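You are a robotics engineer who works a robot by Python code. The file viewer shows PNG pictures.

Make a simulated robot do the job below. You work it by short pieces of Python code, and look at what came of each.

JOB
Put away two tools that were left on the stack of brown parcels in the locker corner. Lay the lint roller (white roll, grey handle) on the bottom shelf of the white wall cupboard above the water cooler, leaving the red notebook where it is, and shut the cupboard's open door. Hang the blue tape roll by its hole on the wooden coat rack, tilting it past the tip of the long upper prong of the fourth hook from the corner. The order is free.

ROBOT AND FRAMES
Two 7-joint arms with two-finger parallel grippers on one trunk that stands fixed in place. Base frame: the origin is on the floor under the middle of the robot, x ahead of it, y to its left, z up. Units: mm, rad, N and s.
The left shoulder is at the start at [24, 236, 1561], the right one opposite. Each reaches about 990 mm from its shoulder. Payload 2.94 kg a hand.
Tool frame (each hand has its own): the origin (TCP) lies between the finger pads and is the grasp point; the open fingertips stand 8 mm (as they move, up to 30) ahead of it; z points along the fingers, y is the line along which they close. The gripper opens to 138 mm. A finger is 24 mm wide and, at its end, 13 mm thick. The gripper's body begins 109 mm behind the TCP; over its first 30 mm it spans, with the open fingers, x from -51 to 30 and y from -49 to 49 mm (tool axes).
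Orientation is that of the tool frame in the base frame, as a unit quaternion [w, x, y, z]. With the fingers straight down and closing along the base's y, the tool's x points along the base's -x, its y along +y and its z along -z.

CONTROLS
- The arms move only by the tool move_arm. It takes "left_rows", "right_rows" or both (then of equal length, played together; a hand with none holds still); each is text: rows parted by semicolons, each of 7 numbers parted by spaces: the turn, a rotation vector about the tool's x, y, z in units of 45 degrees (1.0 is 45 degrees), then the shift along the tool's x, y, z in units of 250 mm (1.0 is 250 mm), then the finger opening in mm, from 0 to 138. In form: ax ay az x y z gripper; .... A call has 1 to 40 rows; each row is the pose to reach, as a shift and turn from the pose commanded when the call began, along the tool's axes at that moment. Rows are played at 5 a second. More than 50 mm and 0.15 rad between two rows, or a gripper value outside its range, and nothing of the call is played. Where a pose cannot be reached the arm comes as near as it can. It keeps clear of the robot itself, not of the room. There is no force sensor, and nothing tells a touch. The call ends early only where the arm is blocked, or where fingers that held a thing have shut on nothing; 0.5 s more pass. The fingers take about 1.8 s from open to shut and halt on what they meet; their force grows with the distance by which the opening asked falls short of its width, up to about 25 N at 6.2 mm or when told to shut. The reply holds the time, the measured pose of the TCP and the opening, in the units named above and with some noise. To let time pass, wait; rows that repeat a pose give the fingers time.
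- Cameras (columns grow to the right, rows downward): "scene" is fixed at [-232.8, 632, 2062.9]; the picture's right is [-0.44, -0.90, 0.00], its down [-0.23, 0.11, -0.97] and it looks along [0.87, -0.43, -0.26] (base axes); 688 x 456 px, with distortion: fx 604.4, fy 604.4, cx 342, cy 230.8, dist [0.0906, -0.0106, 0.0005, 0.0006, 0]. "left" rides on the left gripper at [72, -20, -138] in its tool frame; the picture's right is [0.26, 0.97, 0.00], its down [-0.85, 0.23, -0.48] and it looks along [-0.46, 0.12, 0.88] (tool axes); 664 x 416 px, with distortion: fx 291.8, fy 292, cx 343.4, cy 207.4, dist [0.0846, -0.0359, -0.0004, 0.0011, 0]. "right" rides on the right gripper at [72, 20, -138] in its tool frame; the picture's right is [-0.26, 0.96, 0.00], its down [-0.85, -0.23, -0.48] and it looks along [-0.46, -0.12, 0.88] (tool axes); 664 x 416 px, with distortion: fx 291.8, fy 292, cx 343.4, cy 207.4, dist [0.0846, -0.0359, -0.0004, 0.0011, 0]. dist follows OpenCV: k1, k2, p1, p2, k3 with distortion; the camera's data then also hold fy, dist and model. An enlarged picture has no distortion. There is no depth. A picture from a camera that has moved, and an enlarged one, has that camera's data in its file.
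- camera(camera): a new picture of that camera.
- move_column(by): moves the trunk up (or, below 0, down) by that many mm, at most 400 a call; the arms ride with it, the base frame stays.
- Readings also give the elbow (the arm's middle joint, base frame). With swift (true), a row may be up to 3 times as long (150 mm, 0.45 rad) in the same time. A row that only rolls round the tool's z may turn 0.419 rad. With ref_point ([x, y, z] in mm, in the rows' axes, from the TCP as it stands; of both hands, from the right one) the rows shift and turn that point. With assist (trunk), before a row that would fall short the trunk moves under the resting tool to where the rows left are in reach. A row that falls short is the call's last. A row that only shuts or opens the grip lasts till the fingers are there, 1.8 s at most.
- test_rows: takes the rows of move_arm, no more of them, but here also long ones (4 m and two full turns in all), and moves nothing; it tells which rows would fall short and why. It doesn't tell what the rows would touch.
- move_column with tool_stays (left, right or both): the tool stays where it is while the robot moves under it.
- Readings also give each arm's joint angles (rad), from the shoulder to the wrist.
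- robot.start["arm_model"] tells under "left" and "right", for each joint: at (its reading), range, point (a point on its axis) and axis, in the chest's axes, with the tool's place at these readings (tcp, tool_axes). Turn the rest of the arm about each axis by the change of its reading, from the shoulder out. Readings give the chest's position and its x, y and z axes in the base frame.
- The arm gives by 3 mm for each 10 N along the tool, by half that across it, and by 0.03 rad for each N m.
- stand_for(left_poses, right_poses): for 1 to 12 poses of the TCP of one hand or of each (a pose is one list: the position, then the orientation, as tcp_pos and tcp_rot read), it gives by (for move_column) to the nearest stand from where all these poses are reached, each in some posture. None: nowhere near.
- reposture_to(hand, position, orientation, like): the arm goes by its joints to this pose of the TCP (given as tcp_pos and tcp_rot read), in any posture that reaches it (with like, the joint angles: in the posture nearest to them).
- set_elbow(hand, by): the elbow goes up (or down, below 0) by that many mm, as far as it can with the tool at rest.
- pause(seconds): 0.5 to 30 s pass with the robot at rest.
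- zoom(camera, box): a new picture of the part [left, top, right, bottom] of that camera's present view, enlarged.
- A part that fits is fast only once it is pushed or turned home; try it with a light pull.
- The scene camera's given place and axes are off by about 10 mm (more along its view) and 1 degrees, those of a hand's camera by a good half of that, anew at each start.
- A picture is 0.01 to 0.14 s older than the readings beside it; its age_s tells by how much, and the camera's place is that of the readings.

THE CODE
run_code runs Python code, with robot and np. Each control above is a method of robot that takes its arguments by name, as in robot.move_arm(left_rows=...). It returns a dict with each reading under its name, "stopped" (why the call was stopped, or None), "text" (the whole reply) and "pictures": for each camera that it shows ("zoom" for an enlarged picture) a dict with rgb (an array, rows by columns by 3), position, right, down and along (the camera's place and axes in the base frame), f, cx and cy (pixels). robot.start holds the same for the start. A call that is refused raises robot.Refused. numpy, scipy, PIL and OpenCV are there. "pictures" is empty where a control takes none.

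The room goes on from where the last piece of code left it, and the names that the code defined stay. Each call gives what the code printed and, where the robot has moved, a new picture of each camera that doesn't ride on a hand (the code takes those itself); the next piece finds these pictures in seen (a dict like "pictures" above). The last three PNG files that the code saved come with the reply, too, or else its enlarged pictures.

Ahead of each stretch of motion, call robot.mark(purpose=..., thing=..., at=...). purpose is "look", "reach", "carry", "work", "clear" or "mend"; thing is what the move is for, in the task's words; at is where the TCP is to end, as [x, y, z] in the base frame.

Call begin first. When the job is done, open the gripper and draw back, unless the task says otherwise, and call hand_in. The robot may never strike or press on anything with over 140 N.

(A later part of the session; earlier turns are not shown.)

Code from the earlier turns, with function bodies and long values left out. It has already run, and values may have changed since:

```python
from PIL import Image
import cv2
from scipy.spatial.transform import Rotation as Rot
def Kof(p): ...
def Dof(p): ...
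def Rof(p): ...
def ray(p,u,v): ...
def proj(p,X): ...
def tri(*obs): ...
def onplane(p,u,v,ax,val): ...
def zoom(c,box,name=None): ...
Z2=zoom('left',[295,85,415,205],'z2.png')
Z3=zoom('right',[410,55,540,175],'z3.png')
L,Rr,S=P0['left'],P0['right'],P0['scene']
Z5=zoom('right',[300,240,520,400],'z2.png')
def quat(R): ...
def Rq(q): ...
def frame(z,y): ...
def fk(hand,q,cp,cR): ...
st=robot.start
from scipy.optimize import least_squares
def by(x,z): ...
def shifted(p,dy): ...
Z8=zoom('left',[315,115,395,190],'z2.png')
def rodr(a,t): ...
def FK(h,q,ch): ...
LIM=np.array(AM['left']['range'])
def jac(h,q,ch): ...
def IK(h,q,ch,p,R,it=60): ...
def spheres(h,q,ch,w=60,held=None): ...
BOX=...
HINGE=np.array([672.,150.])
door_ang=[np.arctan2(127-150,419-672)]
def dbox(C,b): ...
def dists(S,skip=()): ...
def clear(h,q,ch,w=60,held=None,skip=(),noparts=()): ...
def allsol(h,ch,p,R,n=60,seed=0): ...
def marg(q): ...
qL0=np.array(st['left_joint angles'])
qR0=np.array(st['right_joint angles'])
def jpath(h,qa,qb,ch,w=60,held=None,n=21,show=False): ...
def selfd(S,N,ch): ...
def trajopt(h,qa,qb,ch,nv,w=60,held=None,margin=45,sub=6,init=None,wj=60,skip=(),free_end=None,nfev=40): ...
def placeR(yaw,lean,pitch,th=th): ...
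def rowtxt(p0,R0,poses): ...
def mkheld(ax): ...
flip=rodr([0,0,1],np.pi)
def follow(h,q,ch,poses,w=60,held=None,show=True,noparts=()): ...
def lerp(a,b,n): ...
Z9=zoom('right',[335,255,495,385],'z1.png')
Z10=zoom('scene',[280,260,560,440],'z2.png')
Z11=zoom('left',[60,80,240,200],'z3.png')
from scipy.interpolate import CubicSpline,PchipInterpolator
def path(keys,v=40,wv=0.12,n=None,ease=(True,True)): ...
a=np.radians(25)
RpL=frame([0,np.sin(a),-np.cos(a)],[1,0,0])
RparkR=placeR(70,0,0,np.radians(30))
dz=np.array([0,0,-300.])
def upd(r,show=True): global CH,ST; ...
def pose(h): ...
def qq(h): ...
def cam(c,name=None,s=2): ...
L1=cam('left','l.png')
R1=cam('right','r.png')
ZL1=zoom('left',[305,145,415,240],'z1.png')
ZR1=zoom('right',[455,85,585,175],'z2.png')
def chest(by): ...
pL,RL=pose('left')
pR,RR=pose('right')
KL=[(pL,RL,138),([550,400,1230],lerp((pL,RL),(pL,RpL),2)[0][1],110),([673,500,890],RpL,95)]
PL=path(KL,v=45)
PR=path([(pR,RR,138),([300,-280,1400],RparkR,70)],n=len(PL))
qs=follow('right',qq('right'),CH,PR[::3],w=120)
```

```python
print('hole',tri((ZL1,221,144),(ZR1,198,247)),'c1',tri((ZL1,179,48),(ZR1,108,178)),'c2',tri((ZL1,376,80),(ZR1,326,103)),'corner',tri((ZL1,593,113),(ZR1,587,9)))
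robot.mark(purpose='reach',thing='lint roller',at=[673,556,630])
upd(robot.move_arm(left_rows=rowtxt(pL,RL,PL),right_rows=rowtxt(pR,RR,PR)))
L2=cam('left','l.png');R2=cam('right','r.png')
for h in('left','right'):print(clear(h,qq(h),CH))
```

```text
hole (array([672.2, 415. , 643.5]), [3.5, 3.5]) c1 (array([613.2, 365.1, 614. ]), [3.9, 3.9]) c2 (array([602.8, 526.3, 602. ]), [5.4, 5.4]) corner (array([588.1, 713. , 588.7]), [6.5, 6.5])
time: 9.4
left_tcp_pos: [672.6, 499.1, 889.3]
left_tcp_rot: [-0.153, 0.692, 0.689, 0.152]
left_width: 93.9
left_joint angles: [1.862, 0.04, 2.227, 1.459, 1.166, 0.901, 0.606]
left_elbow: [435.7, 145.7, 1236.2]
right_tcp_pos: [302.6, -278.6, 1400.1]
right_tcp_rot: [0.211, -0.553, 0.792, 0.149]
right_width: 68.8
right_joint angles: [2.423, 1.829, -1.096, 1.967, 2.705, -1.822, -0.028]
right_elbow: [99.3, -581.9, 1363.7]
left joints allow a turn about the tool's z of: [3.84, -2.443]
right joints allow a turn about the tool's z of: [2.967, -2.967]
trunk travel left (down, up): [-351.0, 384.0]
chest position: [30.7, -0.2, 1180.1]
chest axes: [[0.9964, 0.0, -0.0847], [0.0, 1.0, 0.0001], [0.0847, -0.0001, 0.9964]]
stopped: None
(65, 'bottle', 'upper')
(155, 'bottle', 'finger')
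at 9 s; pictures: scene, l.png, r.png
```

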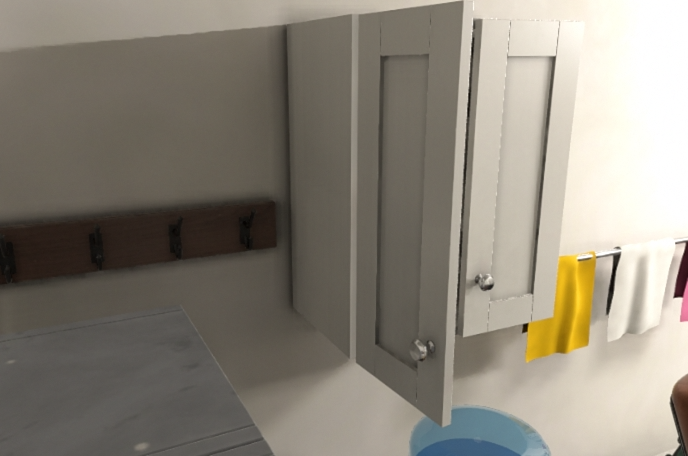

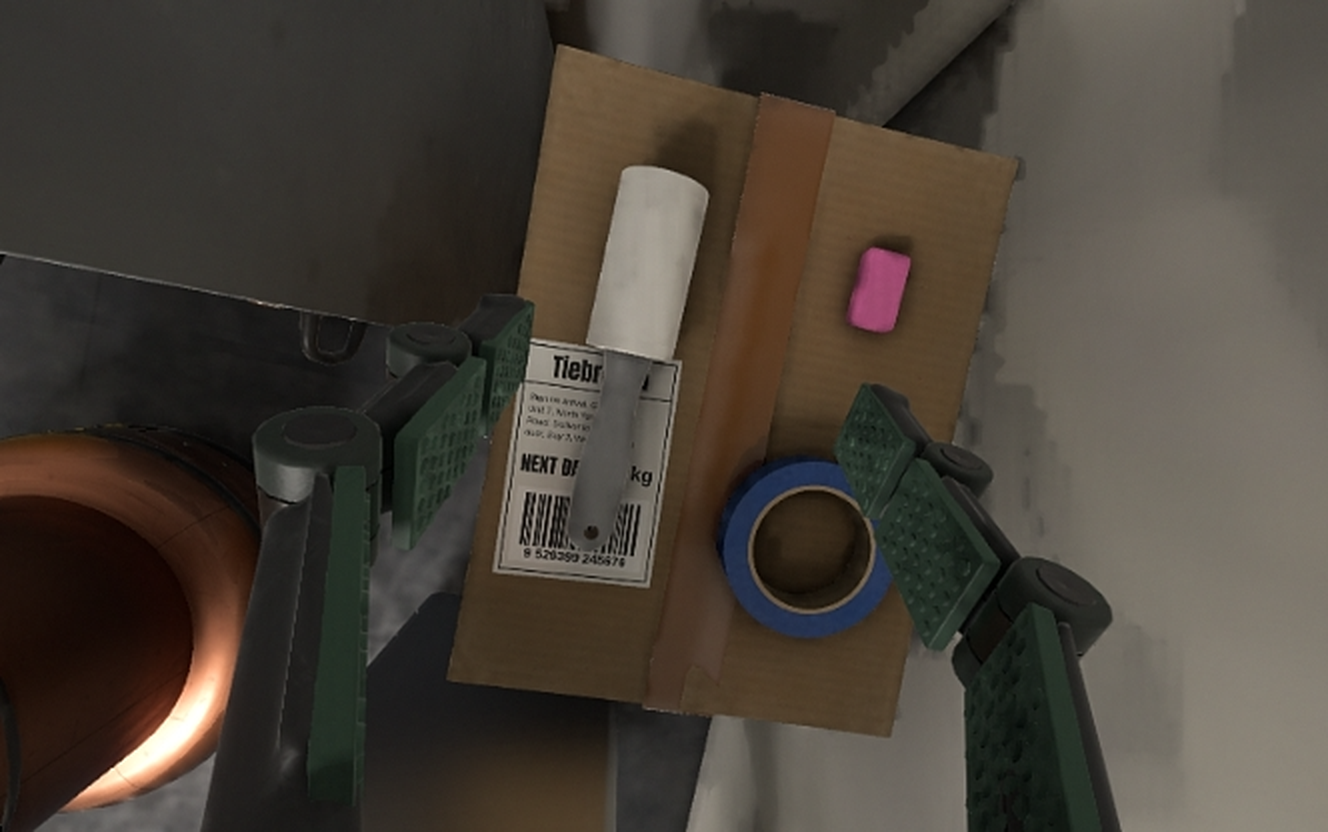

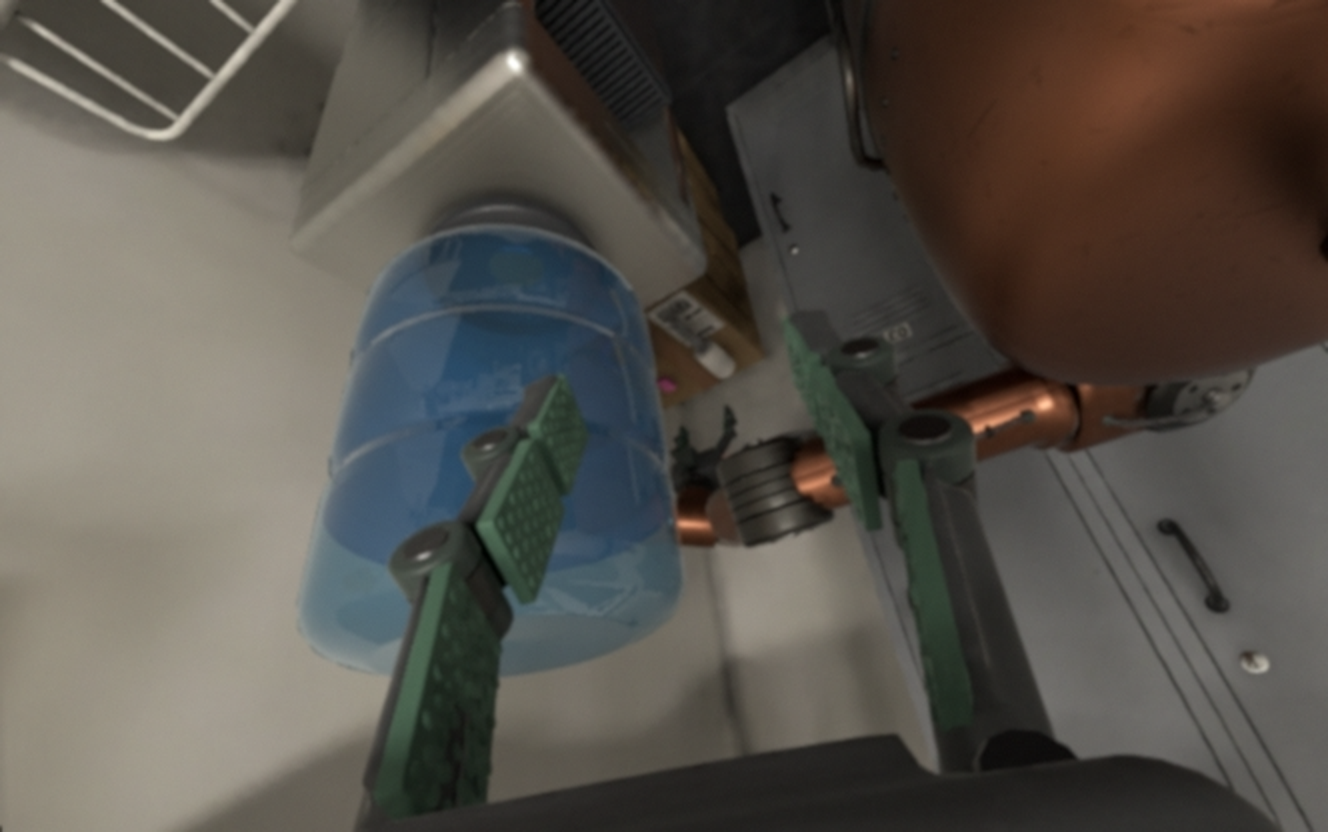

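```python
ST2=ST
ZL2=zoom('left',[200,15,530,375],'z1.png');ZL2b=zoom('left',[235,155,460,325],'z2.png');ZR2=zoom('right',[315,135,395,210],'z3.png')
ZL2c=zoom('left',[260,70,400,290])
```

```text
at 9 s; pictures: z1.png, z2.png, z3.png
```

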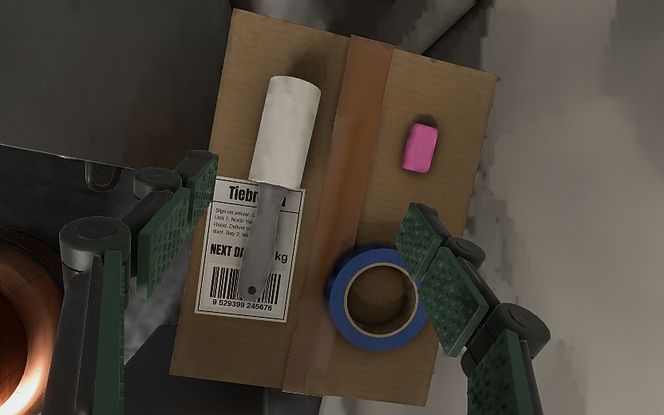

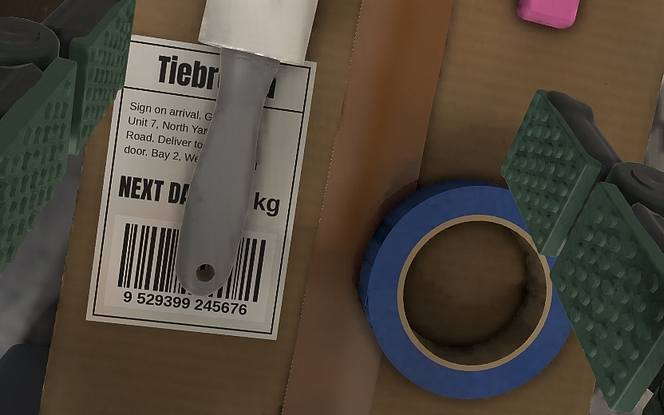

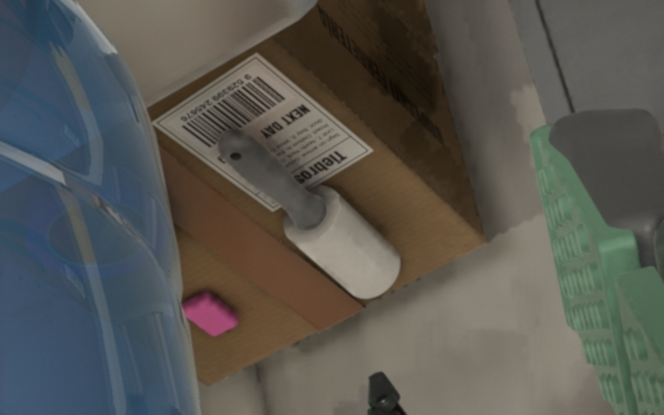

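```python
OBS={
 'c1':[('left',Z8,194,60),('left',ZL1,179,48),('left',ZL2b,86,320),('right',Z3,209,174),('right',ZR1,108,178),('right',ZR2,256,53)],
 'c2':[('left',Z8,379,92),('left',ZL1,376,80),('right',Z3,332,131),('right',ZR1,326,103),('right',ZR2,373,150)],
 'c3':[('left',Z8,177,181),('left',ZL1,162,172),('left',ZL2b,276,340),('right',ZR2,152,124)],
 'c4':[('left',ZL2b,316,62),('right',ZR2,272,212),('right',ZR1,336,238)],
 'bNL':[('left',ZL1,593,113),('left',ZL2,234,9),('right',Z3,478,78),('right',ZR1,587,9),('right',ZR2,487,241)],
 'bFR':[('left',Z8,49,360),('left',ZL1,29,356),('left',ZL2,425,405)],
 'bNR':[('left',Z8,106,20),('left',ZL1,86,9),('left',ZL2,170,374)],
 'bFL':[('left',Z2,430,383),('left',ZL2,495,73),('right',Z3,485,313),('right',ZR2,208,385)],
 'hole':[('left',Z8,234,152),('left',ZL1,221,144),('left',ZL2b,205,273),('right',Z3,260,213),('right',ZR1,198,247),('right',ZR2,236,156)],
 'door_o':[('left',Z11,399,74),('scene',Z10,399,415),('right',Z3,235,245)],
 'door_i':[('left',Z11,355,66),('scene',Z10,420,407),('right',Z3,195,259)],
 'cdoor_bl':[('scene',Z10,452,196),('right',Z9,96,81)],
 'knob_o':[('left',Z11,295,254),('scene',Z10,343,229)],
 'knob_c':[('right',Z5,95,228),('scene',Z10,511,61)],
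}
CAL={c:np.zeros(6) for c in('left','right','scene')}
def adj(c,p,x=None):
    x=CAL[c] if x is None else x;q=dict(p);Rc=Rof(p);u,s,vt=np.linalg.svd(Rc);Rc=u@vt;Rn=Rot.from_rotvec(x[3:]).as_matrix()@Rc
    q['position']=np.array(p['position'])+Rc.T@x[:3];q['right'],q['down'],q['along']=Rn;return q
def bundle(planes=(),show=True):
    global PT
    names=list(OBS);X0=np.array([tri(*[(p,u,v) for c,p,u,v in OBS[n]])[0] for n in names]);cs=list(CAL)
    N={n:[(c,p,cv2.undistortPoints(np.array([[[u,v]]],float),Kof(p),Dof(p))[0,0]) for c,p,u,v in OBS[n]] for n in names}
    def res(x,det=False):
        r=[];X=x[18:].reshape(-1,3);d={}
        for n,Xi in zip(names,X):
            d[n]=[]
            for c,p,m in N[n]:
                a=adj(c,p,x[6*cs.index(c):][:6]);v=Rof(a)@(Xi-a['position']);e=(v[:2]/v[2]-m)*v[2]
                r+=list(e/np.hypot(0.6,v[2]*np.hypot(0.0012,0.7/p['f'])));d[n].append(round(float(np.linalg.norm(e)),1))
        for i,c in enumerate(cs):
            s=1 if c=='scene' else .55;r+=list(x[6*i:6*i+3]/(8*s))+list(x[6*i+3:6*i+6]/(0.014*s))
        for ax,ns in planes:
            z=np.array([X[names.index(n)][ax] for n in ns]);r+=list((z-z.mean())/1.0)
        return d if det else np.array(r)
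    f=least_squares(res,np.r_[np.concatenate([CAL[c] for c in cs]),X0.ravel()],x_scale='jac',loss='soft_l1',f_scale=2)
    for i,c in enumerate(cs):CAL[c]=f.x[6*i:6*i+6];print(c,CAL[c][:3].round(1),np.degrees(CAL[c][3:]).round(2))
    PT=dict(zip(names,f.x[18:].reshape(-1,3)));d=res(f.x,True)
    if show:
        for n in names:print(n,PT[n].round(1),d[n])
PLANES=[(2,['c1','c2','c3','c4','bNL','bFR','bNR','bFL']),(2,['door_o','door_i','cdoor_bl'])]
bundle(PLANES)
Image.fromarray(ZL2c['rgb']).resize((1328,830),Image.LANCZOS).save('z1.png')
```

```text
left [-0.7  2.3  0.6] [ 0.08  0.37 -0.76]
right [ 1.5 -0.7 -9.3] [-0.04 -0.41 -0.21]
scene [ 7.7 -4.1  1.1] [-0.22 -0.16  0.19]
c1 [600.4 361.4 665.2] [1.2, 0.8, 0.6, 2.2, 0.6, 0.8]
c2 [588.9 512.1 664.5] [0.4, 0.7, 1.1, 0.8, 0.3]
c3 [700.1 369.5 665.3] [1.7, 0.4, 0.7, 1.7]
c4 [688.3 518.8 664.8] [0.3, 1.2, 0.7]
bNL [573.8 683.1 664. ] [0.7, 0.8, 1.0, 1.5, 1.0]
bFR [885.8 299.1 664.1] [1.1, 2.4, 1.6]
bNR [588.1 288.1 664.3] [0.1, 0.8, 0.5]
bFL [870.8 695.  664.3] [1.1, 1.2, 1.2, 2.5]
hole [654.8 407.4 700.4] [1.7, 0.8, 0.5, 2.6, 0.5, 0.5]
door_o [ 411.4  137.  1559. ] [0.2, 0.2, 0.2]
door_i [ 412.7  120.6 1559. ] [0.1, 0.1, 0.1]
cdoor_bl [ 646.5  -81.3 1559.3] [0.7, 0.1]
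knob_o [ 440.8  161.3 1673.1] [0.2, 0.9]
knob_c [ 621.3 -110.  1678. ] [0.2, 0.6]
at 9 s; pictures: z1.png
```

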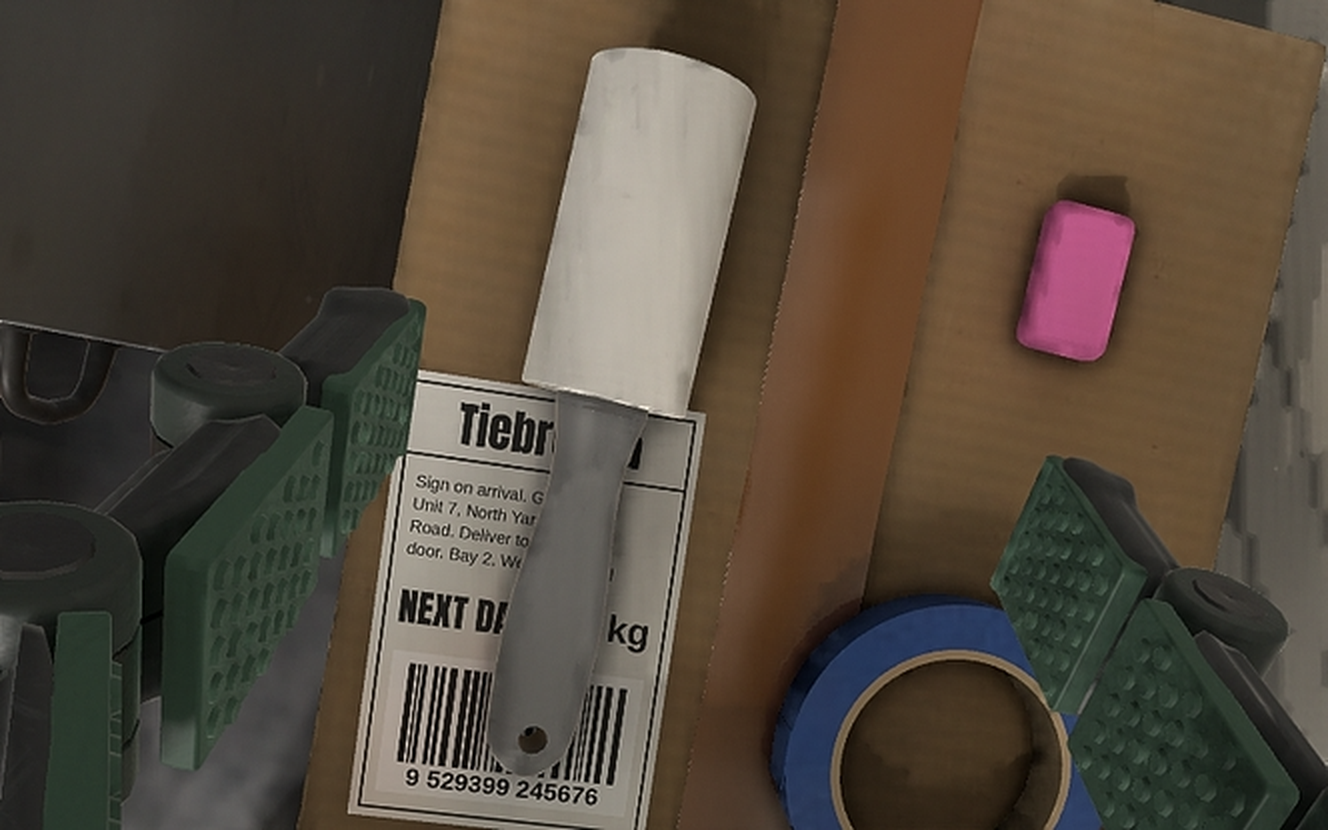

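```python
OBS['cooler_fr']=[('left',L,283/2,77/2),('right',Rr,567/2,240/2),('left',L1,35/2,56/2),('right',R1,519/2,300/2),('right',R2,514/2,62/2)]
OBS['lock']=[('left',Z2,531,178),('left',L1,1124/2,442/2),('right',Rr,1320/2,73/2),('right',R2,1255/2,662/2)]
OBS['foot']=[('right',Rr,174/2,285/2),('right',R1,83/2,317/2)]
OBS['tile']=[('right',Rr,380/2,192/2),('right',R1,325/2,209/2)]
bundle(PLANES)
A=adj('left',ZL2c);zt=PT['c1'][2]
pts={n:onplane(A,u/2,v/2,2,z) for n,(u,v,z) in dict(r_fl=(591,56,zt+25),r_fr=(757,98,zt+25),r_nl=(523,377,zt+25),r_nr=(686,415,zt+25),hend=(526,776,zt+25),hl=(503,630,zt+25),hr=(608,645,zt+25),nl=(552,470,zt+25),nr=(622,484,zt+25)).items()}
for k,v in pts.items():print(k,v)
A=adj('right',Z9);zs=PT['door_o'][2]+16
for n,(u,v,z) in dict(sfl=(495,42,zs),sfl_low=(483,23,zs-18),sfr=(107,122,zs),nb_fl=(367,146,zs+10),nb_bl=(395,352,zs+10),sbl=(522,335,zs),back2=(440,346,zs)).items():print(n,onplane(A,u,v,2,z))
print('mid',onplane(A,520,380,0,668))
```

```text
left [1.  0.4 4.5] [ 0.17  0.4  -0.68]
right [-1.  -0.4 -9.3] [-0.13 -0.42 -0.42]
scene [ 4.3 -0.3 -1.9] [-0.21 -0.27  0.17]
c1 [601.9 362.4 661. ] [1.8, 0.8, 0.6, 2.8, 0.5, 1.0]
c2 [590.4 513.4 660.4] [1.0, 1.1, 1.5, 0.9, 0.5]
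c3 [701.9 370.8 661.1] [1.9, 0.9, 0.8, 1.3]
c4 [690.2 520.1 660.7] [0.5, 1.3, 1.2]
bNL [575.3 684.7 660.1] [1.2, 0.7, 1.6, 0.7, 0.4]
bFR [888.  300.5 660. ] [0.9, 2.2, 1.6]
bNR [589.9 289.1 660.2] [0.5, 0.9, 0.3]
bFL [872.7 696.4 660.1] [1.3, 1.7, 1.9, 3.4]
hole [656.6 408.5 695.8] [2.0, 0.9, 0.5, 3.1, 1.0, 0.6]
door_o [ 413.1  137.1 1552.1] [0.1, 0.3, 0.1]
door_i [ 414.4  120.4 1552. ] [0.2, 0.3, 0.1]
cdoor_bl [ 651.2  -85.3 1552.1] [0.2, 0.1]
knob_o [ 442.1  162.  1667.7] [0.2, 0.7]
knob_c [ 628.4 -115.8 1670.2] [0.2, 0.7]
cooler_fr [ 429.1 -224.9  969.9] [3.3, 2.3, 1.8, 3.1, 2.4]
lock [ 399.9  501.3 1440.2] [0.7, 0.8, 0.9, 370.6]
foot [  381.2 -1742.2    -0.3] [5.7, 4.0]
tile [ 291.8 -999.6  -86.8] [1.5, 1.1]
r_fl [628.9 617.5 686. ]
r_fr [681.4 618.4 686. ]
r_nl [629.6 517.3 686. ]
r_nr [681.8 517.3 686. ]
hend [657.5 393.8 686. ]
hl [640.5 438.3 686. ]
hr [673.8 440.4 686. ]
nl [644.6 491.  686. ]
nr [666.9 491.6 686. ]
sfl [ 670.8  139.9 1568.1]
sfl_low [ 671.8  139.7 1550.1]
sfr [ 669.1  -83.8 1568.1]
nb_fl [ 719.2   59.1 1578.1]
nb_bl [ 914.6   51.1 1578.1]
sbl [ 936.3  138.2 1568.1]
back2 [ 932.5   82.7 1568.1]
mid [ 668.    81.2 1754.7]
at 9 s; pictures: none, as the robot has not moved
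```

```python
OBS['lock']=OBS['lock'][:3];OBS.pop('tile');bundle(PLANES,False);print(PT['c1'],PT['door_o'])
BOX.update(parcels=[572,890,287,698,0,662],locker=[-600,448,498,1000,0,1805],lhandle=[385,420,462,505,1260,1400],side=[668,960,139,158,1552,2152],bottom=[668,960,-330,158,1552,1570],mid=[668,960,-330,158,1752,1772],cdoor=[649,668,-330,-84,1552,2152],cknob=[615,650,-134,-98,1652,1690],notebook=[712,920,-95,59,1570,1583],cooler=[420,760,-240,70,0,972],wall=[945,1100,-2000,2000,0,3000])
HINGE[:]=[660,150];door_ang[0]=np.arctan2(129-150,413-660)
pL,RL=pose('left')
G=np.array([655.5,552,701.5])
PL=path([(pL,RL,94),(G-70*RpL[:,2],RpL,85),(G,RpL,80)],v=35)
follow('left',qq('left'),CH,PL[::2]+PL[-1:],w=80,noparts=['finger'])
t=robot.test_rows(left_rows=rowtxt(pL,RL,PL))['text'];print(t)
if t.startswith('every'):
    robot.mark(purpose='reach',thing='lint roller',at=G.tolist())
    upd(robot.move_arm(left_rows=rowtxt(pL,RL,PL)))
    L3=cam('left','l.png');ZR3=zoom('right',[315,135,395,210],'z3.png')
```

```text
left [-0.7  1.5  3.3] [ 0.11  0.32 -0.61]
right [ 1.4  0.7 -8.4] [-0.14 -0.4  -0.22]
scene [ 6.4 -3.   0.3] [-0.2  -0.16  0.2 ]
[601.10633228 361.88079658 663.23798822] [ 412.90216307  137.26337    1556.30597222]
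[1.85 0.04 2.24 1.46 1.18 0.88 0.6 ] 0.33 0 [670. 500. 878.] [ 436.  147. 1230.] (65, 'bottle', 'upper')
[1.78 0.04 2.29 1.46 1.23 0.8  0.58] 0.28 0 [660. 507. 824.] [ 440.  155. 1201.] (71, 'bottle', 'upper')
[1.66 0.07 2.32 1.37 1.28 0.73 0.6 ] 0.25 0 [656. 523. 762.] [ 443.  179. 1162.] (91, 'bottle', 'upper')
[1.54 0.13 2.31 1.24 1.29 0.71 0.64] 0.25 0 [656. 546. 711.] [ 441.  212. 1123.] (114, 'locker', 'fore')
[1.52 0.14 2.31 1.2  1.29 0.7  0.65] 0.26 0 [656. 552. 702.] [ 440.  221. 1115.] (110, 'locker', 'fore')
every row is in reach
time: 11.5
left_tcp_pos: [654.9, 554.1, 700.0]
left_tcp_rot: [-0.152, 0.69, 0.692, 0.15]
left_width: 79.6
left_joint angles: [1.477, 0.106, 2.222, 1.21, 1.389, 0.763, 0.623]
left_elbow: [435.8, 213.5, 1101.0]
right_tcp_pos: [302.4, -278.5, 1400.3]
right_tcp_rot: [0.211, -0.553, 0.792, 0.149]
right_width: 68.8
right_joint angles: [2.423, 1.831, -1.096, 1.967, 2.705, -1.822, -0.028]
right_elbow: [99.3, -581.9, 1363.7]
left joints allow a turn about the tool's z of: [3.84, -2.269]
trunk travel left (down, up): [-351.0, 384.0]
chest position: [30.6, -0.2, 1180.1]
chest axes: [[0.9964, 0.0, -0.0846], [0.0, 1.0, 0.0001], [0.0846, -0.0001, 0.9964]]
stopped: None
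at 11 s; pictures: scene, l.png, z3.png
```

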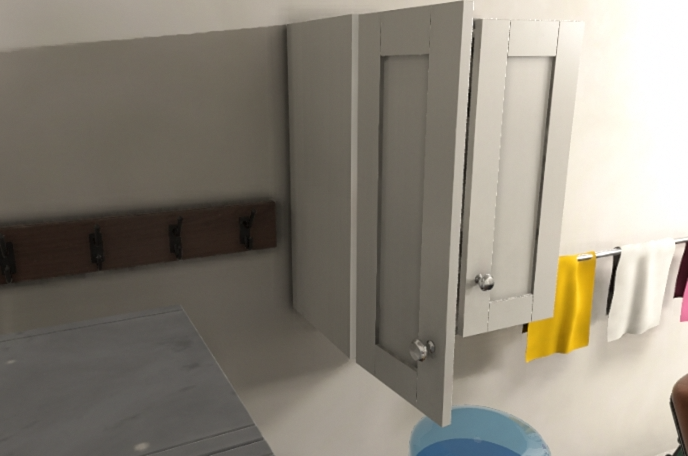

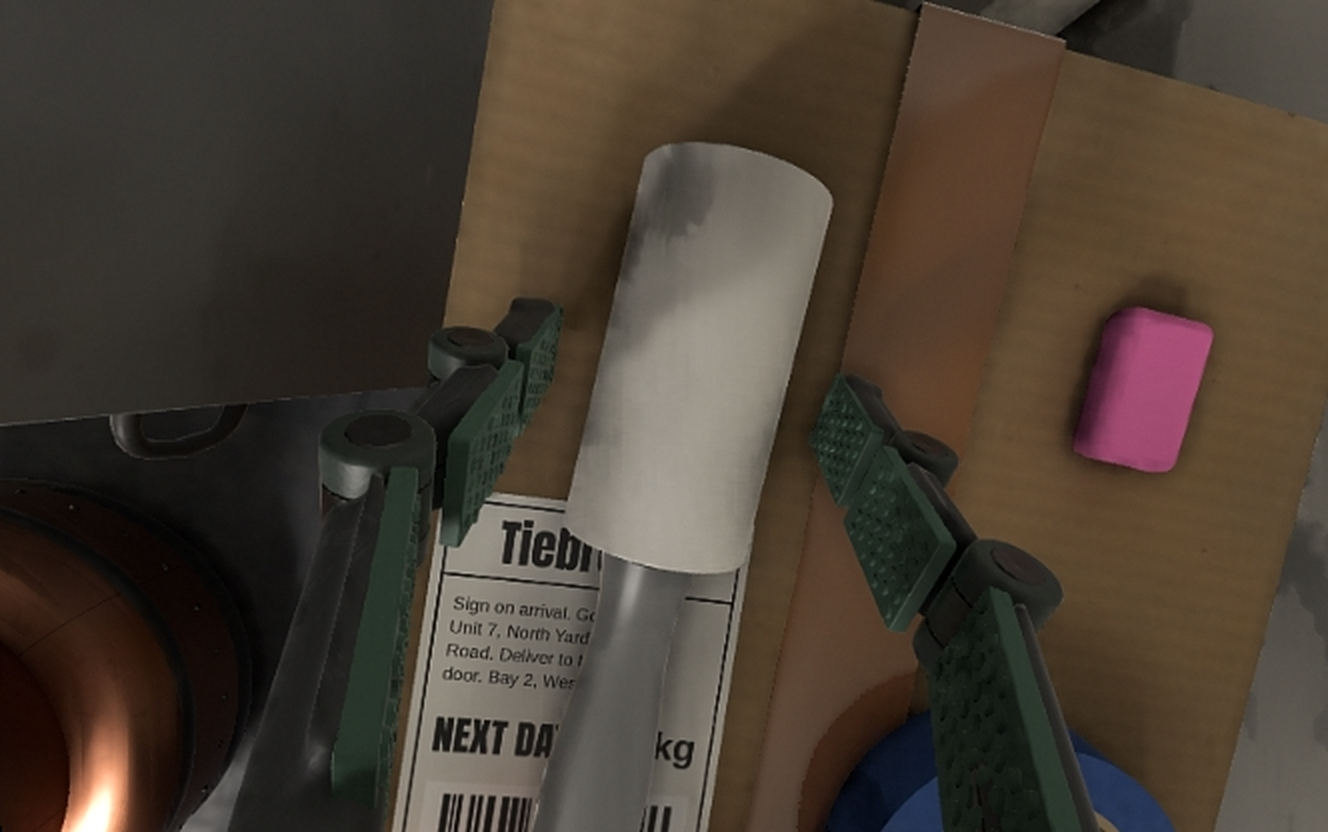

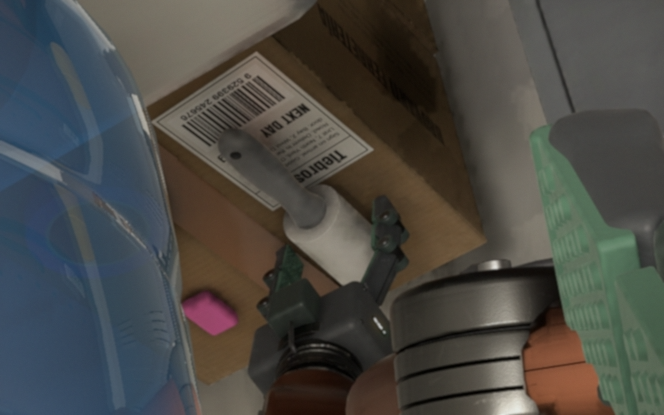

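```python
ST3=ST
OBS['tp1']=[('left',L2,762/2,94/2),('left',L3,924/2,4/2),('left',ZL1,547,260)]
OBS['tp2']=[('left',L2,836/2,111/2),('left',L3,1066/2,41/2),('left',ZL1,534,313)]
OBS['ln']=[('left',ZL2c,684/2,490/2),('left',L3,731/2,604/2)]
PLANES[0][1].append('ln')
bundle(PLANES,False);print(PT['c1'],PT['tp1'],PT['tp2'],PT['door_o'])
A=adj('left',L3);zt=PT['c1'][2]
for n,(u,v) in dict(fl=(645,160),fr=(833,203),nl=(567,510),nr=(747,558)).items():print(n,onplane(A,u/2,v/2,2,zt+26))
pL,RL=pose('left')
def onpl(p,u,v,P,n):
    o,d=ray(p,u,v);return o+d*((P-o)@n)/(d@n)
for s,uv in((-1,[(562,308),(553,380),(531,344),(521,424)]),(1,[(840,377),(810,441),(883,432),(842,503)])):
    print([ (RL.T@(onpl(A,u/2,v/2,pL+RL[:,1]*s*40,RL[:,1])-pL)).round(1) for u,v in uv])
```

```text
left [-1.   1.4  3.3] [ 0.11  0.32 -0.61]
right [ 1.4  0.7 -8.1] [-0.14 -0.4  -0.21]
scene [ 6.7 -3.2  0.5] [-0.19 -0.15  0.2 ]
[600.96894479 361.84815146 663.44115895] [699.21292667 689.88204326 665.43982032] [748.51618973 694.54961221 662.18363979] [ 412.85588646  137.14438271 1556.46898683]
fl [627.4 615.2 689.4]
fr [680.4 617.8 689.4]
nl [627.8 517.9 689.4]
nr [681.  514.8 689.4]
[array([ 12.9, -40. ,  14. ]), array([-11.5, -40. ,  19.8]), array([ 18. , -40. , -24.3]), array([ -2.3, -40. , -22.6])]
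[array([11.6, 40. , 16.7]), array([-11.7,  40. ,  18.8]), array([ 14.8,  40. , -20.1]), array([ -8.2,  40. , -17.1])]
at 11 s; pictures: none, as the robot has not moved
```

```python
upd(robot.move_arm(left_rows='0 0 0 0 0 0 43'))
L4=cam('left','l.png')
pL,RL=pose('left');pR,RR=pose('right')
def nullstep(h,q,ch,p,R):
    for _ in range(3):
        _,_,J,_,_=jac(h,q,ch);n=np.linalg.svd(J)[2][-1]
        g=np.maximum(0,0.38-(q-LIM[:,0]))-np.maximum(0,0.38-(LIM[:,1]-q))
        q,e=IK(h,np.clip(q+0.5*n*(n@g),LIM[:,0],LIM[:,1]),ch,p,R)
    return q,e
def sim(h,q,ch,poses,held=None,show=0,noparts=(),skip=()):
    out=[];worst=(999,);mm=9;me=0
    for i,(p,R,w) in enumerate(poses):
        p=np.array(p,float);q,e=IK(h,q,ch,p,R);q,e=nullstep(h,q,ch,p,R);out.append(q);c=clear(h,q,ch,w,held,noparts=noparts,skip=skip)
        if c[0]<worst[0]:worst=c
        mm=min(mm,marg(q));me=max(me,e)
        if show and(i%show==0 or i==len(poses)-1):print(q.round(2),marg(q),round(e),np.round(p),FK(h,q,ch)[2][3].round(),c)
    return out,worst,mm,round(me)
def armgap(qa,qb,ch,wa=52,wb=60):
    A,NA=spheres('left',qa,ch,wa);B,NB=spheres('right',qb,ch,wb);D=np.linalg.norm(A[:,None,:3]-B[None,:,:3],axis=2)-A[:,None,3]-B[None,:,3];i,j=np.unravel_index(D.argmin(),D.shape);return round(D.min()),NA[i],NB[j]
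T25,T55=np.radians(25),np.radians(55)
def hpose(c,yaw,lean,up):
    Rl=placeR(yaw,lean,-up,T25)@flip;Rr_=placeR(yaw,lean,-up,T55);u=placeR(yaw,lean,-up,np.pi/2)[:,2]
    c=np.array(c,float);return c-11.5*Rl[:,2],Rl,c-108*u-8*Rr_[:,2],Rr_,u
out=[]
for c in([420,300,1380],[470,300,1330],[420,260,1420],[380,300,1450],[500,330,1380],[450,320,1280]):
  for yaw in(60,75,90):
    for lean in(0,-20):
      for up in(15,30):
        pl,Rl,pr,Rr_,u=hpose(c,yaw,lean,up)
        PL=path([(pL,RL,52),(pL+[-10,-25,130],RL,52),(pl,Rl,52)],v=70,wv=.25);PR=path([(pR,RR,60),(pr,Rr_,60)],v=70,wv=.25)
        a=sim('left',qq('left'),CH,PL,skip=['parcels']);b=sim('right',qq('right'),CH,PR)
        g=armgap(a[0][-1],b[0][-1],CH);sd=round(selfd(*spheres('right',b[0][-1],CH),CH).min())
        out.append((min(a[1][0],b[1][0],g[0],a[2]*250,b[2]*250,sd),c,yaw,lean,up,a[1:],b[1:],g,sd))
out.sort(key=lambda x:-x[0])
for o in out[:14]:print(o)
```

```text
time: 12.9
left_tcp_pos: [655.1, 554.4, 700.4]
left_tcp_rot: [-0.155, 0.689, 0.691, 0.153]
left_width: 51.2
left_joint angles: [1.475, 0.105, 2.217, 1.21, 1.388, 0.761, 0.63]
left_elbow: [432.4, 212.4, 1098.2]
right_tcp_pos: [302.3, -278.7, 1400.2]
right_tcp_rot: [0.211, -0.553, 0.792, 0.149]
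right_width: 68.8
right_joint angles: [2.423, 1.829, -1.096, 1.967, 2.705, -1.822, -0.028]
right_elbow: [100.0, -585.0, 1361.3]
left joints allow a turn about the tool's z of: [3.84, -2.269]
trunk travel left (down, up): [-351.0, 384.0]
chest position: [30.5, -0.3, 1180.1]
chest axes: [[0.9964, 0.0, -0.0845], [0.0, 1.0, 0.0002], [0.0845, -0.0002, 0.9964]]
stopped: None
(0.0, [420, 300, 1380], 75, -20, 15, ((32, 'door', 'wrist'), 0.0, 38), ((42, 'bottle', 'finger'), 0.04, 0), (33, 'fore', 'wrist'), 68)
(0.0, [420, 300, 1380], 75, -20, 30, ((12, 'door', 'wrist'), 0.0, 83), ((41, 'bottle', 'finger'), 0.0, 30), (57, 'upper', 'wrist'), 77)
(0.0, [470, 300, 1330], 75, -20, 15, ((13, 'door', 'wrist'), 0.0, 32), ((15, 'bottle', 'finger'), 0.01, 0), (69, 'fore', 'wrist'), 117)
(0.0, [420, 260, 1420], 75, -20, 15, ((6, 'door', 'wrist'), 0.0, 41), ((36, 'bottle', 'finger'), 0.07, 0), (33, 'fore', 'wrist'), 76)
(0.0, [380, 300, 1450], 90, -20, 15, ((16, 'door', 'wrist'), 0.0, 22), ((43, 'door', 'body'), 0.16, 0), (57, 'upper', 'fore'), 96)
(0.0, [500, 330, 1380], 75, -20, 15, ((13, 'door', 'wrist'), 0.0, 0), ((4, 'bottle', 'finger'), 0.16, 0), (54, 'fore', 'wrist'), 143)
(0.0, [450, 320, 1280], 60, 0, 15, ((25, 'door', 'wrist'), 0.0, 24), ((41, 'bottle', 'finger'), 0.0, 9), (47, 'fore', 'wrist'), 70)
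(0.0, [450, 320, 1280], 75, 0, 15, ((10, 'door', 'wrist'), 0.0, 10), ((27, 'bottle', 'finger'), 0.01, 0), (74, 'body', 'body'), 143)
(0.0, [450, 320, 1280], 75, 0, 30, ((29, 'bottle', 'wrist'), 0.0, 58), ((27, 'bottle', 'finger'), 0.0, 1), (35, 'fore', 'fore'), 95)
(0.0, [450, 320, 1280], 90, -20, 15, ((19, 'door', 'wrist'), 0.0, 34), ((1, 'bottle', 'wrist'), 0.05, 0), (81, 'body', 'finger'), 174)
(0, [450, 320, 1280], 90, -20, 30, ((32, 'bottle', 'upper'), 0.0, 73), ((0, 'bottle', 'wrist'), 0.0, 0), (26, 'body', 'finger'), 135)
(-4, [380, 300, 1450], 75, -20, 15, ((35, 'bottle', 'upper'), 0.0, 23), ((59, 'bottle', 'finger'), 0.12, 0), (-4, 'fore', 'wrist'), 33)
(-4, [500, 330, 1380], 60, 0, 15, ((-4, 'door', 'wrist'), 0.05, 0), ((18, 'bottle', 'finger'), 0.15, 0), (1, 'fore', 'wrist'), 110)
(-6, [420, 300, 1380], 90, -20, 15, ((-6, 'door', 'wrist'), 0.0, 34), ((23, 'bottle', 'body'), 0.16, 0), (88, 'body', 'finger'), 145)
at 13 s; pictures: scene, l.png
```

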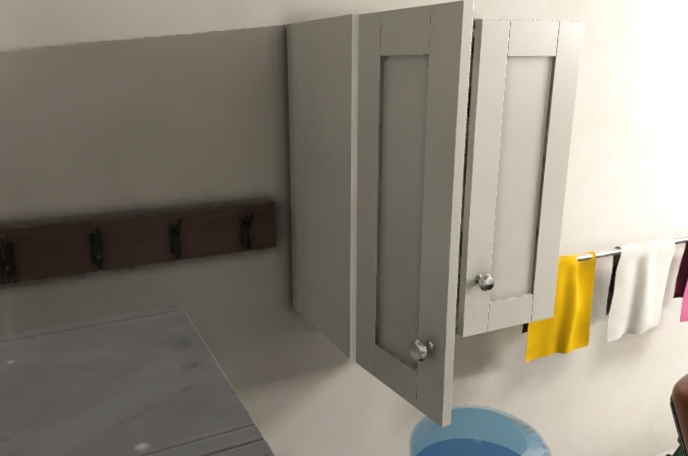

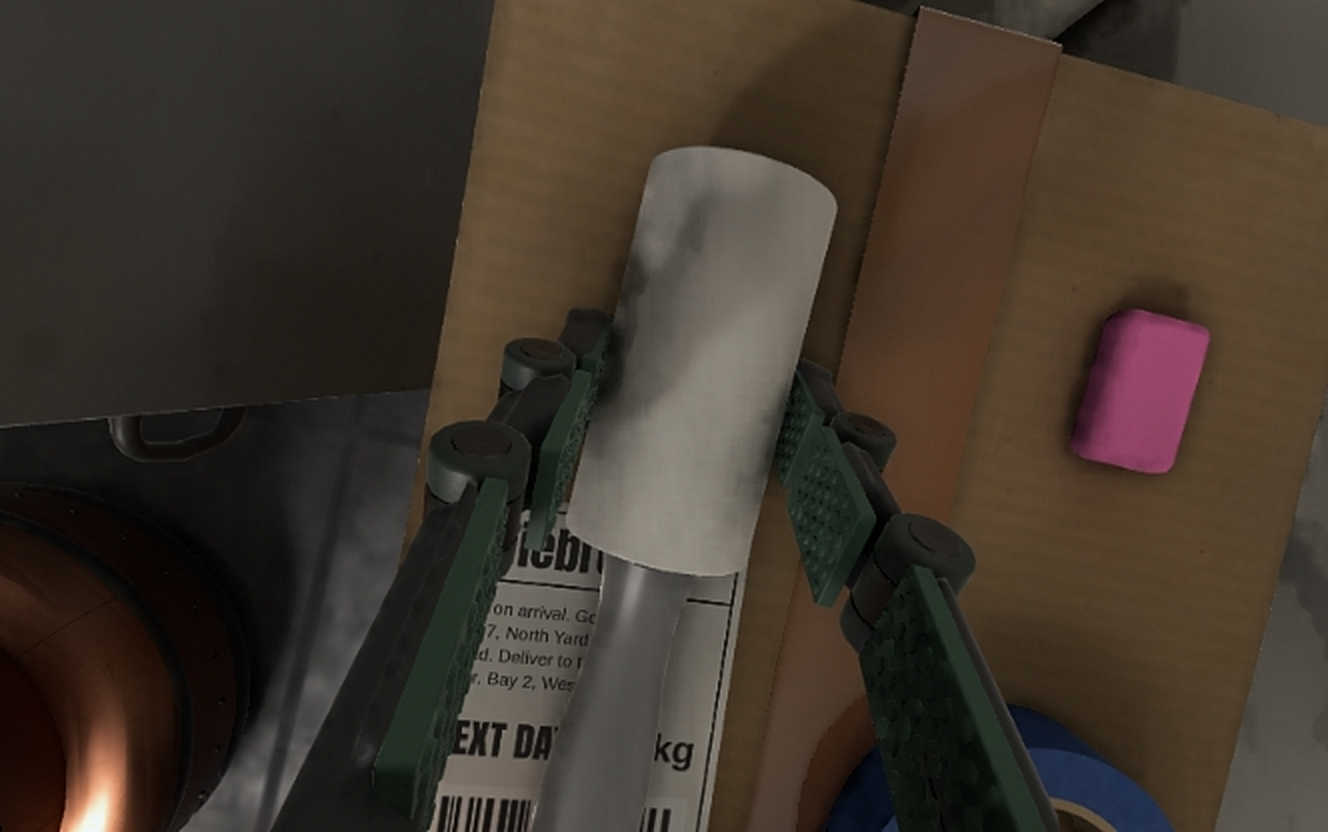

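```python
ST4=ST
def hopt(qL,qR,x0,ch,cm=55,jm=0.3):
    def res(x):
        a,b=x[:7],x[7:14];pl,Rl,pr,Rr_,u=hpose(x[14:17]*500,*np.degrees(x[17:20]));r=[]
        for h,q,p,R in(('left',a,pl,Rl),('right',b,pr,Rr_)):
            pc,Rc,_,_=FK(h,q,ch);r+=list(5*(pc-p))+list(1250*Rot.from_matrix(R@Rc.T).as_rotvec())
            S,N=spheres(h,q,ch,60);D=np.min(list(dists(S).values()),axis=0);r+=list(np.maximum(0,cm-D))+list(np.maximum(0,25-selfd(S,N,ch)))
            r+=list(300*np.maximum(0,jm-np.minimum(q-LIM[:,0],LIM[:,1]-q)))
        A,_=spheres('left',a,ch,52);B,_=spheres('right',b,ch,60);D=np.linalg.norm(A[:,None,:3]-B[None,:,:3],axis=2)-A[:,None,3]-B[None,:,3];r+=list(np.maximum(0,45-D.min(1)))
        r+=list(3*(a-qq('left')))+list(3*(b-qq('right')))
        return np.array(r)
    f=least_squares(res,np.r_[qL,qR,np.array(x0[:3])/500,np.radians(x0[3:])],max_nfev=80);x=f.x
    print(round(f.cost),(x[14:17]*500).round(),np.degrees(x[17:]).round())
    for h,q in(('left',x[:7]),('right',x[7:14])):print('   ',q.round(2),marg(q),FK(h,q,ch)[2][3].round(),FK(h,q,ch)[2][5].round(),clear(h,q,ch))
    print('   ',armgap(x[:7],x[7:14],ch));return x
for qL in([2.7,0.2,2.2,1.4,0.4,1.6,0.8],[2.4,0.0,2.2,1.6,0.6,1.3,0.7],[1.2,0,0.5,1.8,2.2,1.6,0.8],[0.8,0.2,-0.3,2.1,2.4,1.6,0.8],[2.4,0.8,-1.8,1.9,-1.5,1.5,2.0]):
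    hopt(qL,[2.4,1.1,-1.5,2.0,2.5,-0.6,0.2],[400,320,1450,85,-10,30],CH)
```

```text
32 [ 607.  450. 1251.] [72. -9. -8.]
    [2.66 0.25 2.27 1.6  0.71 1.14 0.32] 0.3 [ 281.  147. 1510.] [ 547.  385. 1505.] (55, 'door', 'fore')
    [ 2.51  0.36 -1.76  1.37  2.31 -0.54  0.07] 0.45 [ 315. -139. 1479.] [ 492.  169. 1444.] (55, 'bottle', 'fore')
    (45, 'fore', 'fore')
582 [ 541.  405. 1267.] [ 85. -13.  -8.]
    [ 2.72 -0.01  2.11  1.88  0.84  1.21  0.4 ] 0.25 [ 251.   55. 1488.] [ 478.  330. 1517.] (42, 'door', 'fore')
    [ 2.48  0.55 -1.66  1.58  2.35 -0.54 -0.2 ] 0.49 [ 322. -213. 1489.] [ 479.  107. 1456.] (41, 'door', 'wrist')
    (37, 'fore', 'fore')
1773 [ 398.  323. 1243.] [ 97.  14. -18.]
    [ 2.71 -0.13  2.03  1.93  0.52  1.67  0.42] 0.26 [ 244.   18. 1464.] [ 461.  297. 1503.] (42, 'door', 'fore')
    [ 2.3   0.69 -1.33  1.64  2.57 -1.03 -0.11] 0.29 [ 354. -275. 1454.] [ 466.   63. 1482.] (31, 'door', 'fore')
    (25, 'fore', 'fore')
213 [ 556.  468. 1443.] [103. -63.  10.]
    [ 1.73 -0.01  0.79  2.16  2.01  1.72  0.48] 0.29 [ 432.  129. 1218.] [ 374.  292. 1532.] (49, 'locker', 'cam')
    [ 2.66  0.43 -2.03  1.52  2.1   0.3  -0.51] 0.31 [ 276. -160. 1517.] [ 498.  114. 1456.] (40, 'door', 'wrist')
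    (41, 'fore', 'fore')
105 [ 293.   -8. 1348.] [ 52. -20. -31.]
    [ 2.3   0.96 -0.99  1.79 -0.89  1.71  2.69] 0.3 [ 313.  371. 1465.] [ 239.   59. 1602.] (55, 'door', 'fore')
    [ 2.67  1.3  -0.92  2.15  2.56 -1.71  0.65] 0.3 [ 173. -463. 1497.] [ 126. -139. 1637.] (151, 'bottle', 'finger')
    (65, 'body', 'body')
at 13 s; pictures: none, as the robot has not moved
```

```python
aR,aR1,aR2,aS,aL1=adj('right',Rr),adj('right',R1),adj('right',R2),adj('scene',S),adj('left',L1)
sil=[(aR2,330,465),(aR2,303,600),(aR2,678,540),(aR2,660,390),(aR2,353,355),(aR1,464,605),(aR1,857,605),(aR1,525,450),(aR1,815,465),(aR,559,390),(aR,779,390),(aS,819,895),(aS,1102,910)]
def rb(x):
    r=[]
    for p,u,v in sil:
        o,d=ray(p,u/2,v/2);d2=d[:2]/np.linalg.norm(d[:2]);w=x[:2]-o[:2];r.append(abs(w[0]*d2[1]-w[1]*d2[0])-x[2])
    return r
f=least_squares(rb,[580,-85,135]);print(f.x.round(),f.fun.round());bc=f.x
for p,u,v in((aR1,660,757),(aS,950,809),(aR2,510,672)):
    o,d=ray(p,u/2,v/2);ts=np.roots([d[:2]@d[:2],2*d[:2]@(o[:2]-bc[:2]),(o[:2]-bc[:2])@(o[:2]-bc[:2])-(bc[2]-8)**2]);print([(o+t*d).round() for t in ts])
def dists(S,skip=()):
    C=S[:,:3];out={}
    for n,b in BOX.items():out[n]=dbox(C,b)-S[:,3]
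    a=door_ang[0];u=np.array([np.cos(a),np.sin(a)]);v=np.array([u[1],-u[0]])
    Cl=np.column_stack([(C[:,:2]-HINGE)@u,(C[:,:2]-HINGE)@v,C[:,2]])
    out['door']=dbox(Cl,[0,249,-10,10,1552,2152])-S[:,3];out['knob']=dbox(Cl,[198,238,0,48,1650,1690])-S[:,3]
    d=np.column_stack([np.hypot(C[:,0]-bc[0],C[:,1]-bc[1])-bc[2]-5,C[:,2]-1385]);out['bottle']=np.linalg.norm(np.maximum(d,0),axis=1)+np.minimum(d.max(1),0)-S[:,3]
    for s in skip:out.pop(s)
    return out
for x0,qL in(([607,450,1251,72,-9,-8],[2.66,.25,2.27,1.6,.71,1.14,.32]),([380,380,1520,90,0,5],[2.8,.2,2.1,1.2,.3,1.7,.7]),([330,330,1600,90,0,-10],[2.8,.1,2.1,1.0,.3,1.7,.7])):
    hopt(qL,[2.5,0.6,-1.7,1.5,2.4,-0.6,0.1],x0,CH,cm=65)
print('b=-150')
for x0,qL in(([380,380,1720,90,0,5],[2.8,.2,2.1,1.2,.3,1.7,.7]),([330,330,1800,90,0,-10],[2.8,.1,2.1,1.0,.3,1.7,.7])):
    hopt(qL,[2.5,0.6,-1.7,1.5,2.4,-0.6,0.1],x0,chest(-150),cm=65)
```

```text
[584. -79. 132.] [ 2.  1.  3.  5.  2. -3. -3.  2.  2. -5. -4. -0. -1.]
[array([ 702., -116., 1367.]), array([ 466.,  -41., 1521.])]
[array([ 685., -151., 1374.]), array([ 496.,    8., 1516.])]
[array([ 674.,    6., 1373.]), array([ 492., -162., 1421.])]
32 [ 641.  458. 1262.] [ 72. -11.  -6.]
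    [2.61 0.29 2.27 1.49 0.74 1.15 0.36] 0.3 [ 296.  162. 1503.] [ 571.  390. 1512.] (65, 'door', 'fore')
    [ 2.47  0.31 -1.75  1.24  2.31 -0.57 -0.01] 0.5 [ 326. -125. 1462.] [ 518.  175. 1447.] (65, 'bottle', 'fore')
    (45, 'fore', 'fore')
110 [ 633.  406. 1257.] [ 77. -32. -10.]
    [2.68 0.07 2.23 1.92 1.26 1.02 0.21] 0.28 [ 268.   82. 1492.] [ 491.  362. 1481.] (55, 'door', 'fore')
    [ 2.54  0.45 -1.85  1.53  1.97 -0.44 -0.01] 0.43 [ 309. -171. 1494.] [ 489.  135. 1443.] (63, 'bottle', 'fore')
    (43, 'upper', 'fore')
3631 [ 542.  228. 1274.] [ 86. -16. -32.]
    [ 2.67 -0.2   2.03  1.91  1.13  1.72  0.56] 0.2 [ 252.    0. 1441.] [ 477.  264. 1531.] (44, 'door', 'fore')
    [ 2.16  0.65 -1.03  1.51  1.97 -1.53 -0.2 ] 0.48 [ 381. -275. 1418.] [ 485.   32. 1571.] (29, 'bottle', 'cam')
    (59, 'fore', 'fore')
b=-150
79 [ 192.  385. 1358.] [106.  44.   3.]
    [ 2.61 -0.12  2.28  2.22 -0.    1.38  0.67] 0.28 [ 227.   26. 1651.] [ 388.  316. 1527.] (59, 'locker', 'cam')
    [ 1.72  0.48 -1.16  1.96  2.56 -0.61 -0.  ] 0.3 [ 409. -257. 1469.] [ 386.   98. 1450.] (63, 'door', 'wrist')
    (65, 'body', 'body')
79 [ 192.  385. 1358.] [106.  44.   3.]
    [ 2.61 -0.12  2.28  2.22 -0.    1.38  0.67] 0.28 [ 227.   26. 1651.] [ 388.  316. 1527.] (59, 'locker', 'cam')
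    [ 1.72  0.48 -1.16  1.96  2.56 -0.61 -0.  ] 0.3 [ 409. -257. 1469.] [ 386.   98. 1450.] (63, 'door', 'wrist')
    (65, 'body', 'body')
at 13 s; pictures: none, as the robot has not moved
```

```python
HP=([641,462,1258],72,-11,-6)
pl,Rl,pr,Rr_,u=hpose(*HP)
pL,RL=pose('left');pR,RR=pose('right')
PL=path([(pL,RL,43),(pL+[3,-2,70],RL,43),([690,535,1000],lerp((pL,RL),(pl,Rl),2)[0][1],43),(pl,Rl,43)],v=42)
a=sim('left',qq('left'),CH,PL,show=2,skip=['parcels']);print(a[1:]);print(robot.test_rows(left_rows=rowtxt(pL,RL,PL))['text'])
qLh=a[0][-1];SL=spheres('left',qLh,CH,52)[0]
_d=dists
def dists(S,skip=()):
    o=_d(S,skip)
    if OTHER is not None:o['other']=(np.linalg.norm(S[:,None,:3]-OTHER[None,:,:3],axis=2)-S[:,None,3]-OTHER[None,:,3]).min(1)
    return o
OTHER=SL
qb,e=IK('right',[2.47,0.31,-1.75,1.24,2.31,-0.57,0],CH,pr-60*Rr_[:,2],Rr_)
Q,c=trajopt('right',qq('right'),qb,CH,5,w=60,sub=2,margin=50)
for q in Q:
    p,R,pts,_=FK('right',q,CH);print(q.round(2),p.round(),R[:,2].round(2),R[:,1].round(2),pts[3].round(),pts[5].round(),clear('right',q,CH))
OTHER=None
```

```text
[1.49 0.1  2.2  1.23 1.39 0.78 0.61] 0.36 0 [655. 554. 715.] [ 436.  209. 1105.] (111, 'locker', 'fore')
[1.61 0.08 2.18 1.35 1.37 0.84 0.54] 0.39 0 [659. 552. 786.] [ 442.  189. 1148.] (104, 'bottle', 'upper')
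[1.75 0.09 2.15 1.43 1.35 0.91 0.44] 0.41 0 [672. 547. 868.] [ 444.  176. 1201.] (92, 'bottle', 'upper')
[1.88 0.11 2.13 1.48 1.33 0.98 0.33] 0.44 0 [687. 540. 950.] [ 439.  170. 1255.] (90, 'bottle', 'upper')
[2.01 0.13 2.09 1.51 1.29 1.06 0.25] 0.48 0 [ 689.  530. 1033.] [ 427.  163. 1305.] (90, 'bottle', 'upper')
[2.14 0.14 2.04 1.54 1.24 1.15 0.2 ] 0.53 0 [ 681.  512. 1114.] [ 408.  151. 1352.] (91, 'bottle', 'upper')
[2.27 0.13 1.99 1.55 1.17 1.25 0.17] 0.53 0 [ 663.  488. 1192.] [ 382.  136. 1394.] (78, 'locker', 'fore')
[2.37 0.11 1.94 1.56 1.11 1.34 0.15] 0.52 0 [ 643.  464. 1256.] [ 356.  122. 1426.] (67, 'locker', 'fore')
[2.39 0.11 1.93 1.56 1.1  1.36 0.15] 0.51 0 [ 638.  459. 1269.] [ 350.  120. 1432.] (64, 'door', 'fore')
((64, 'door', 'fore'), 0.36, 0)
every row is in reach
[ 2.42  1.83 -1.1   1.97  2.7  -1.82 -0.03] [ 302. -280. 1401.] [ 0.17  0.47 -0.86] [-0.94  0.34  0.  ] [  98. -582. 1362.] [ 258. -401. 1623.] (170, 'bottle', 'finger')
[ 2.41  1.64 -1.16  1.87  2.69 -1.59  0.1 ] [ 359. -189. 1436.] [ 0.13  0.61 -0.78] [-0.91  0.38  0.15] [ 152. -552. 1402.] [ 326. -347. 1636.] (79, 'bottle', 'finger')
[ 2.39  1.44 -1.22  1.76  2.67 -1.35  0.2 ] [ 418.  -98. 1468.] [ 0.11  0.74 -0.66] [-0.86  0.4   0.31] [ 204. -511. 1433.] [ 391. -288. 1638.] (49, 'bottle', 'finger')
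[ 2.35  1.26 -1.29  1.65  2.69 -1.1   0.29] [ 479.   -5. 1477.] [ 0.08  0.84 -0.54] [-0.78  0.39  0.49] [ 254. -462. 1451.] [ 458. -221. 1615.] (53, 'bottle', 'finger')
[ 2.31  1.06 -1.37  1.53  2.74 -0.86  0.36] [ 539.   88. 1470.] [ 0.08  0.91 -0.4 ] [-0.65  0.35  0.68] [ 303. -403. 1456.] [ 520. -147. 1572.] (48, 'bottle', 'finger')
[ 2.27  0.67 -1.46  1.36  2.7  -0.5   0.2 ] [ 604.  260. 1402.] [ 0.14  0.94 -0.3 ] [-0.73  0.3   0.61] [ 364. -272. 1442.] [ 568.   17. 1479.] (36, 'bottle', 'body')
[ 2.53  0.43 -1.75  1.38  2.33 -0.57  0.  ] [ 585.  313. 1313.] [ 0.34  0.68 -0.65] [-0.94  0.28 -0.19] [ 310. -166. 1492.] [ 498.  137. 1479.] (-25, 'other', 'fore')
at 13 s; pictures: scene
```

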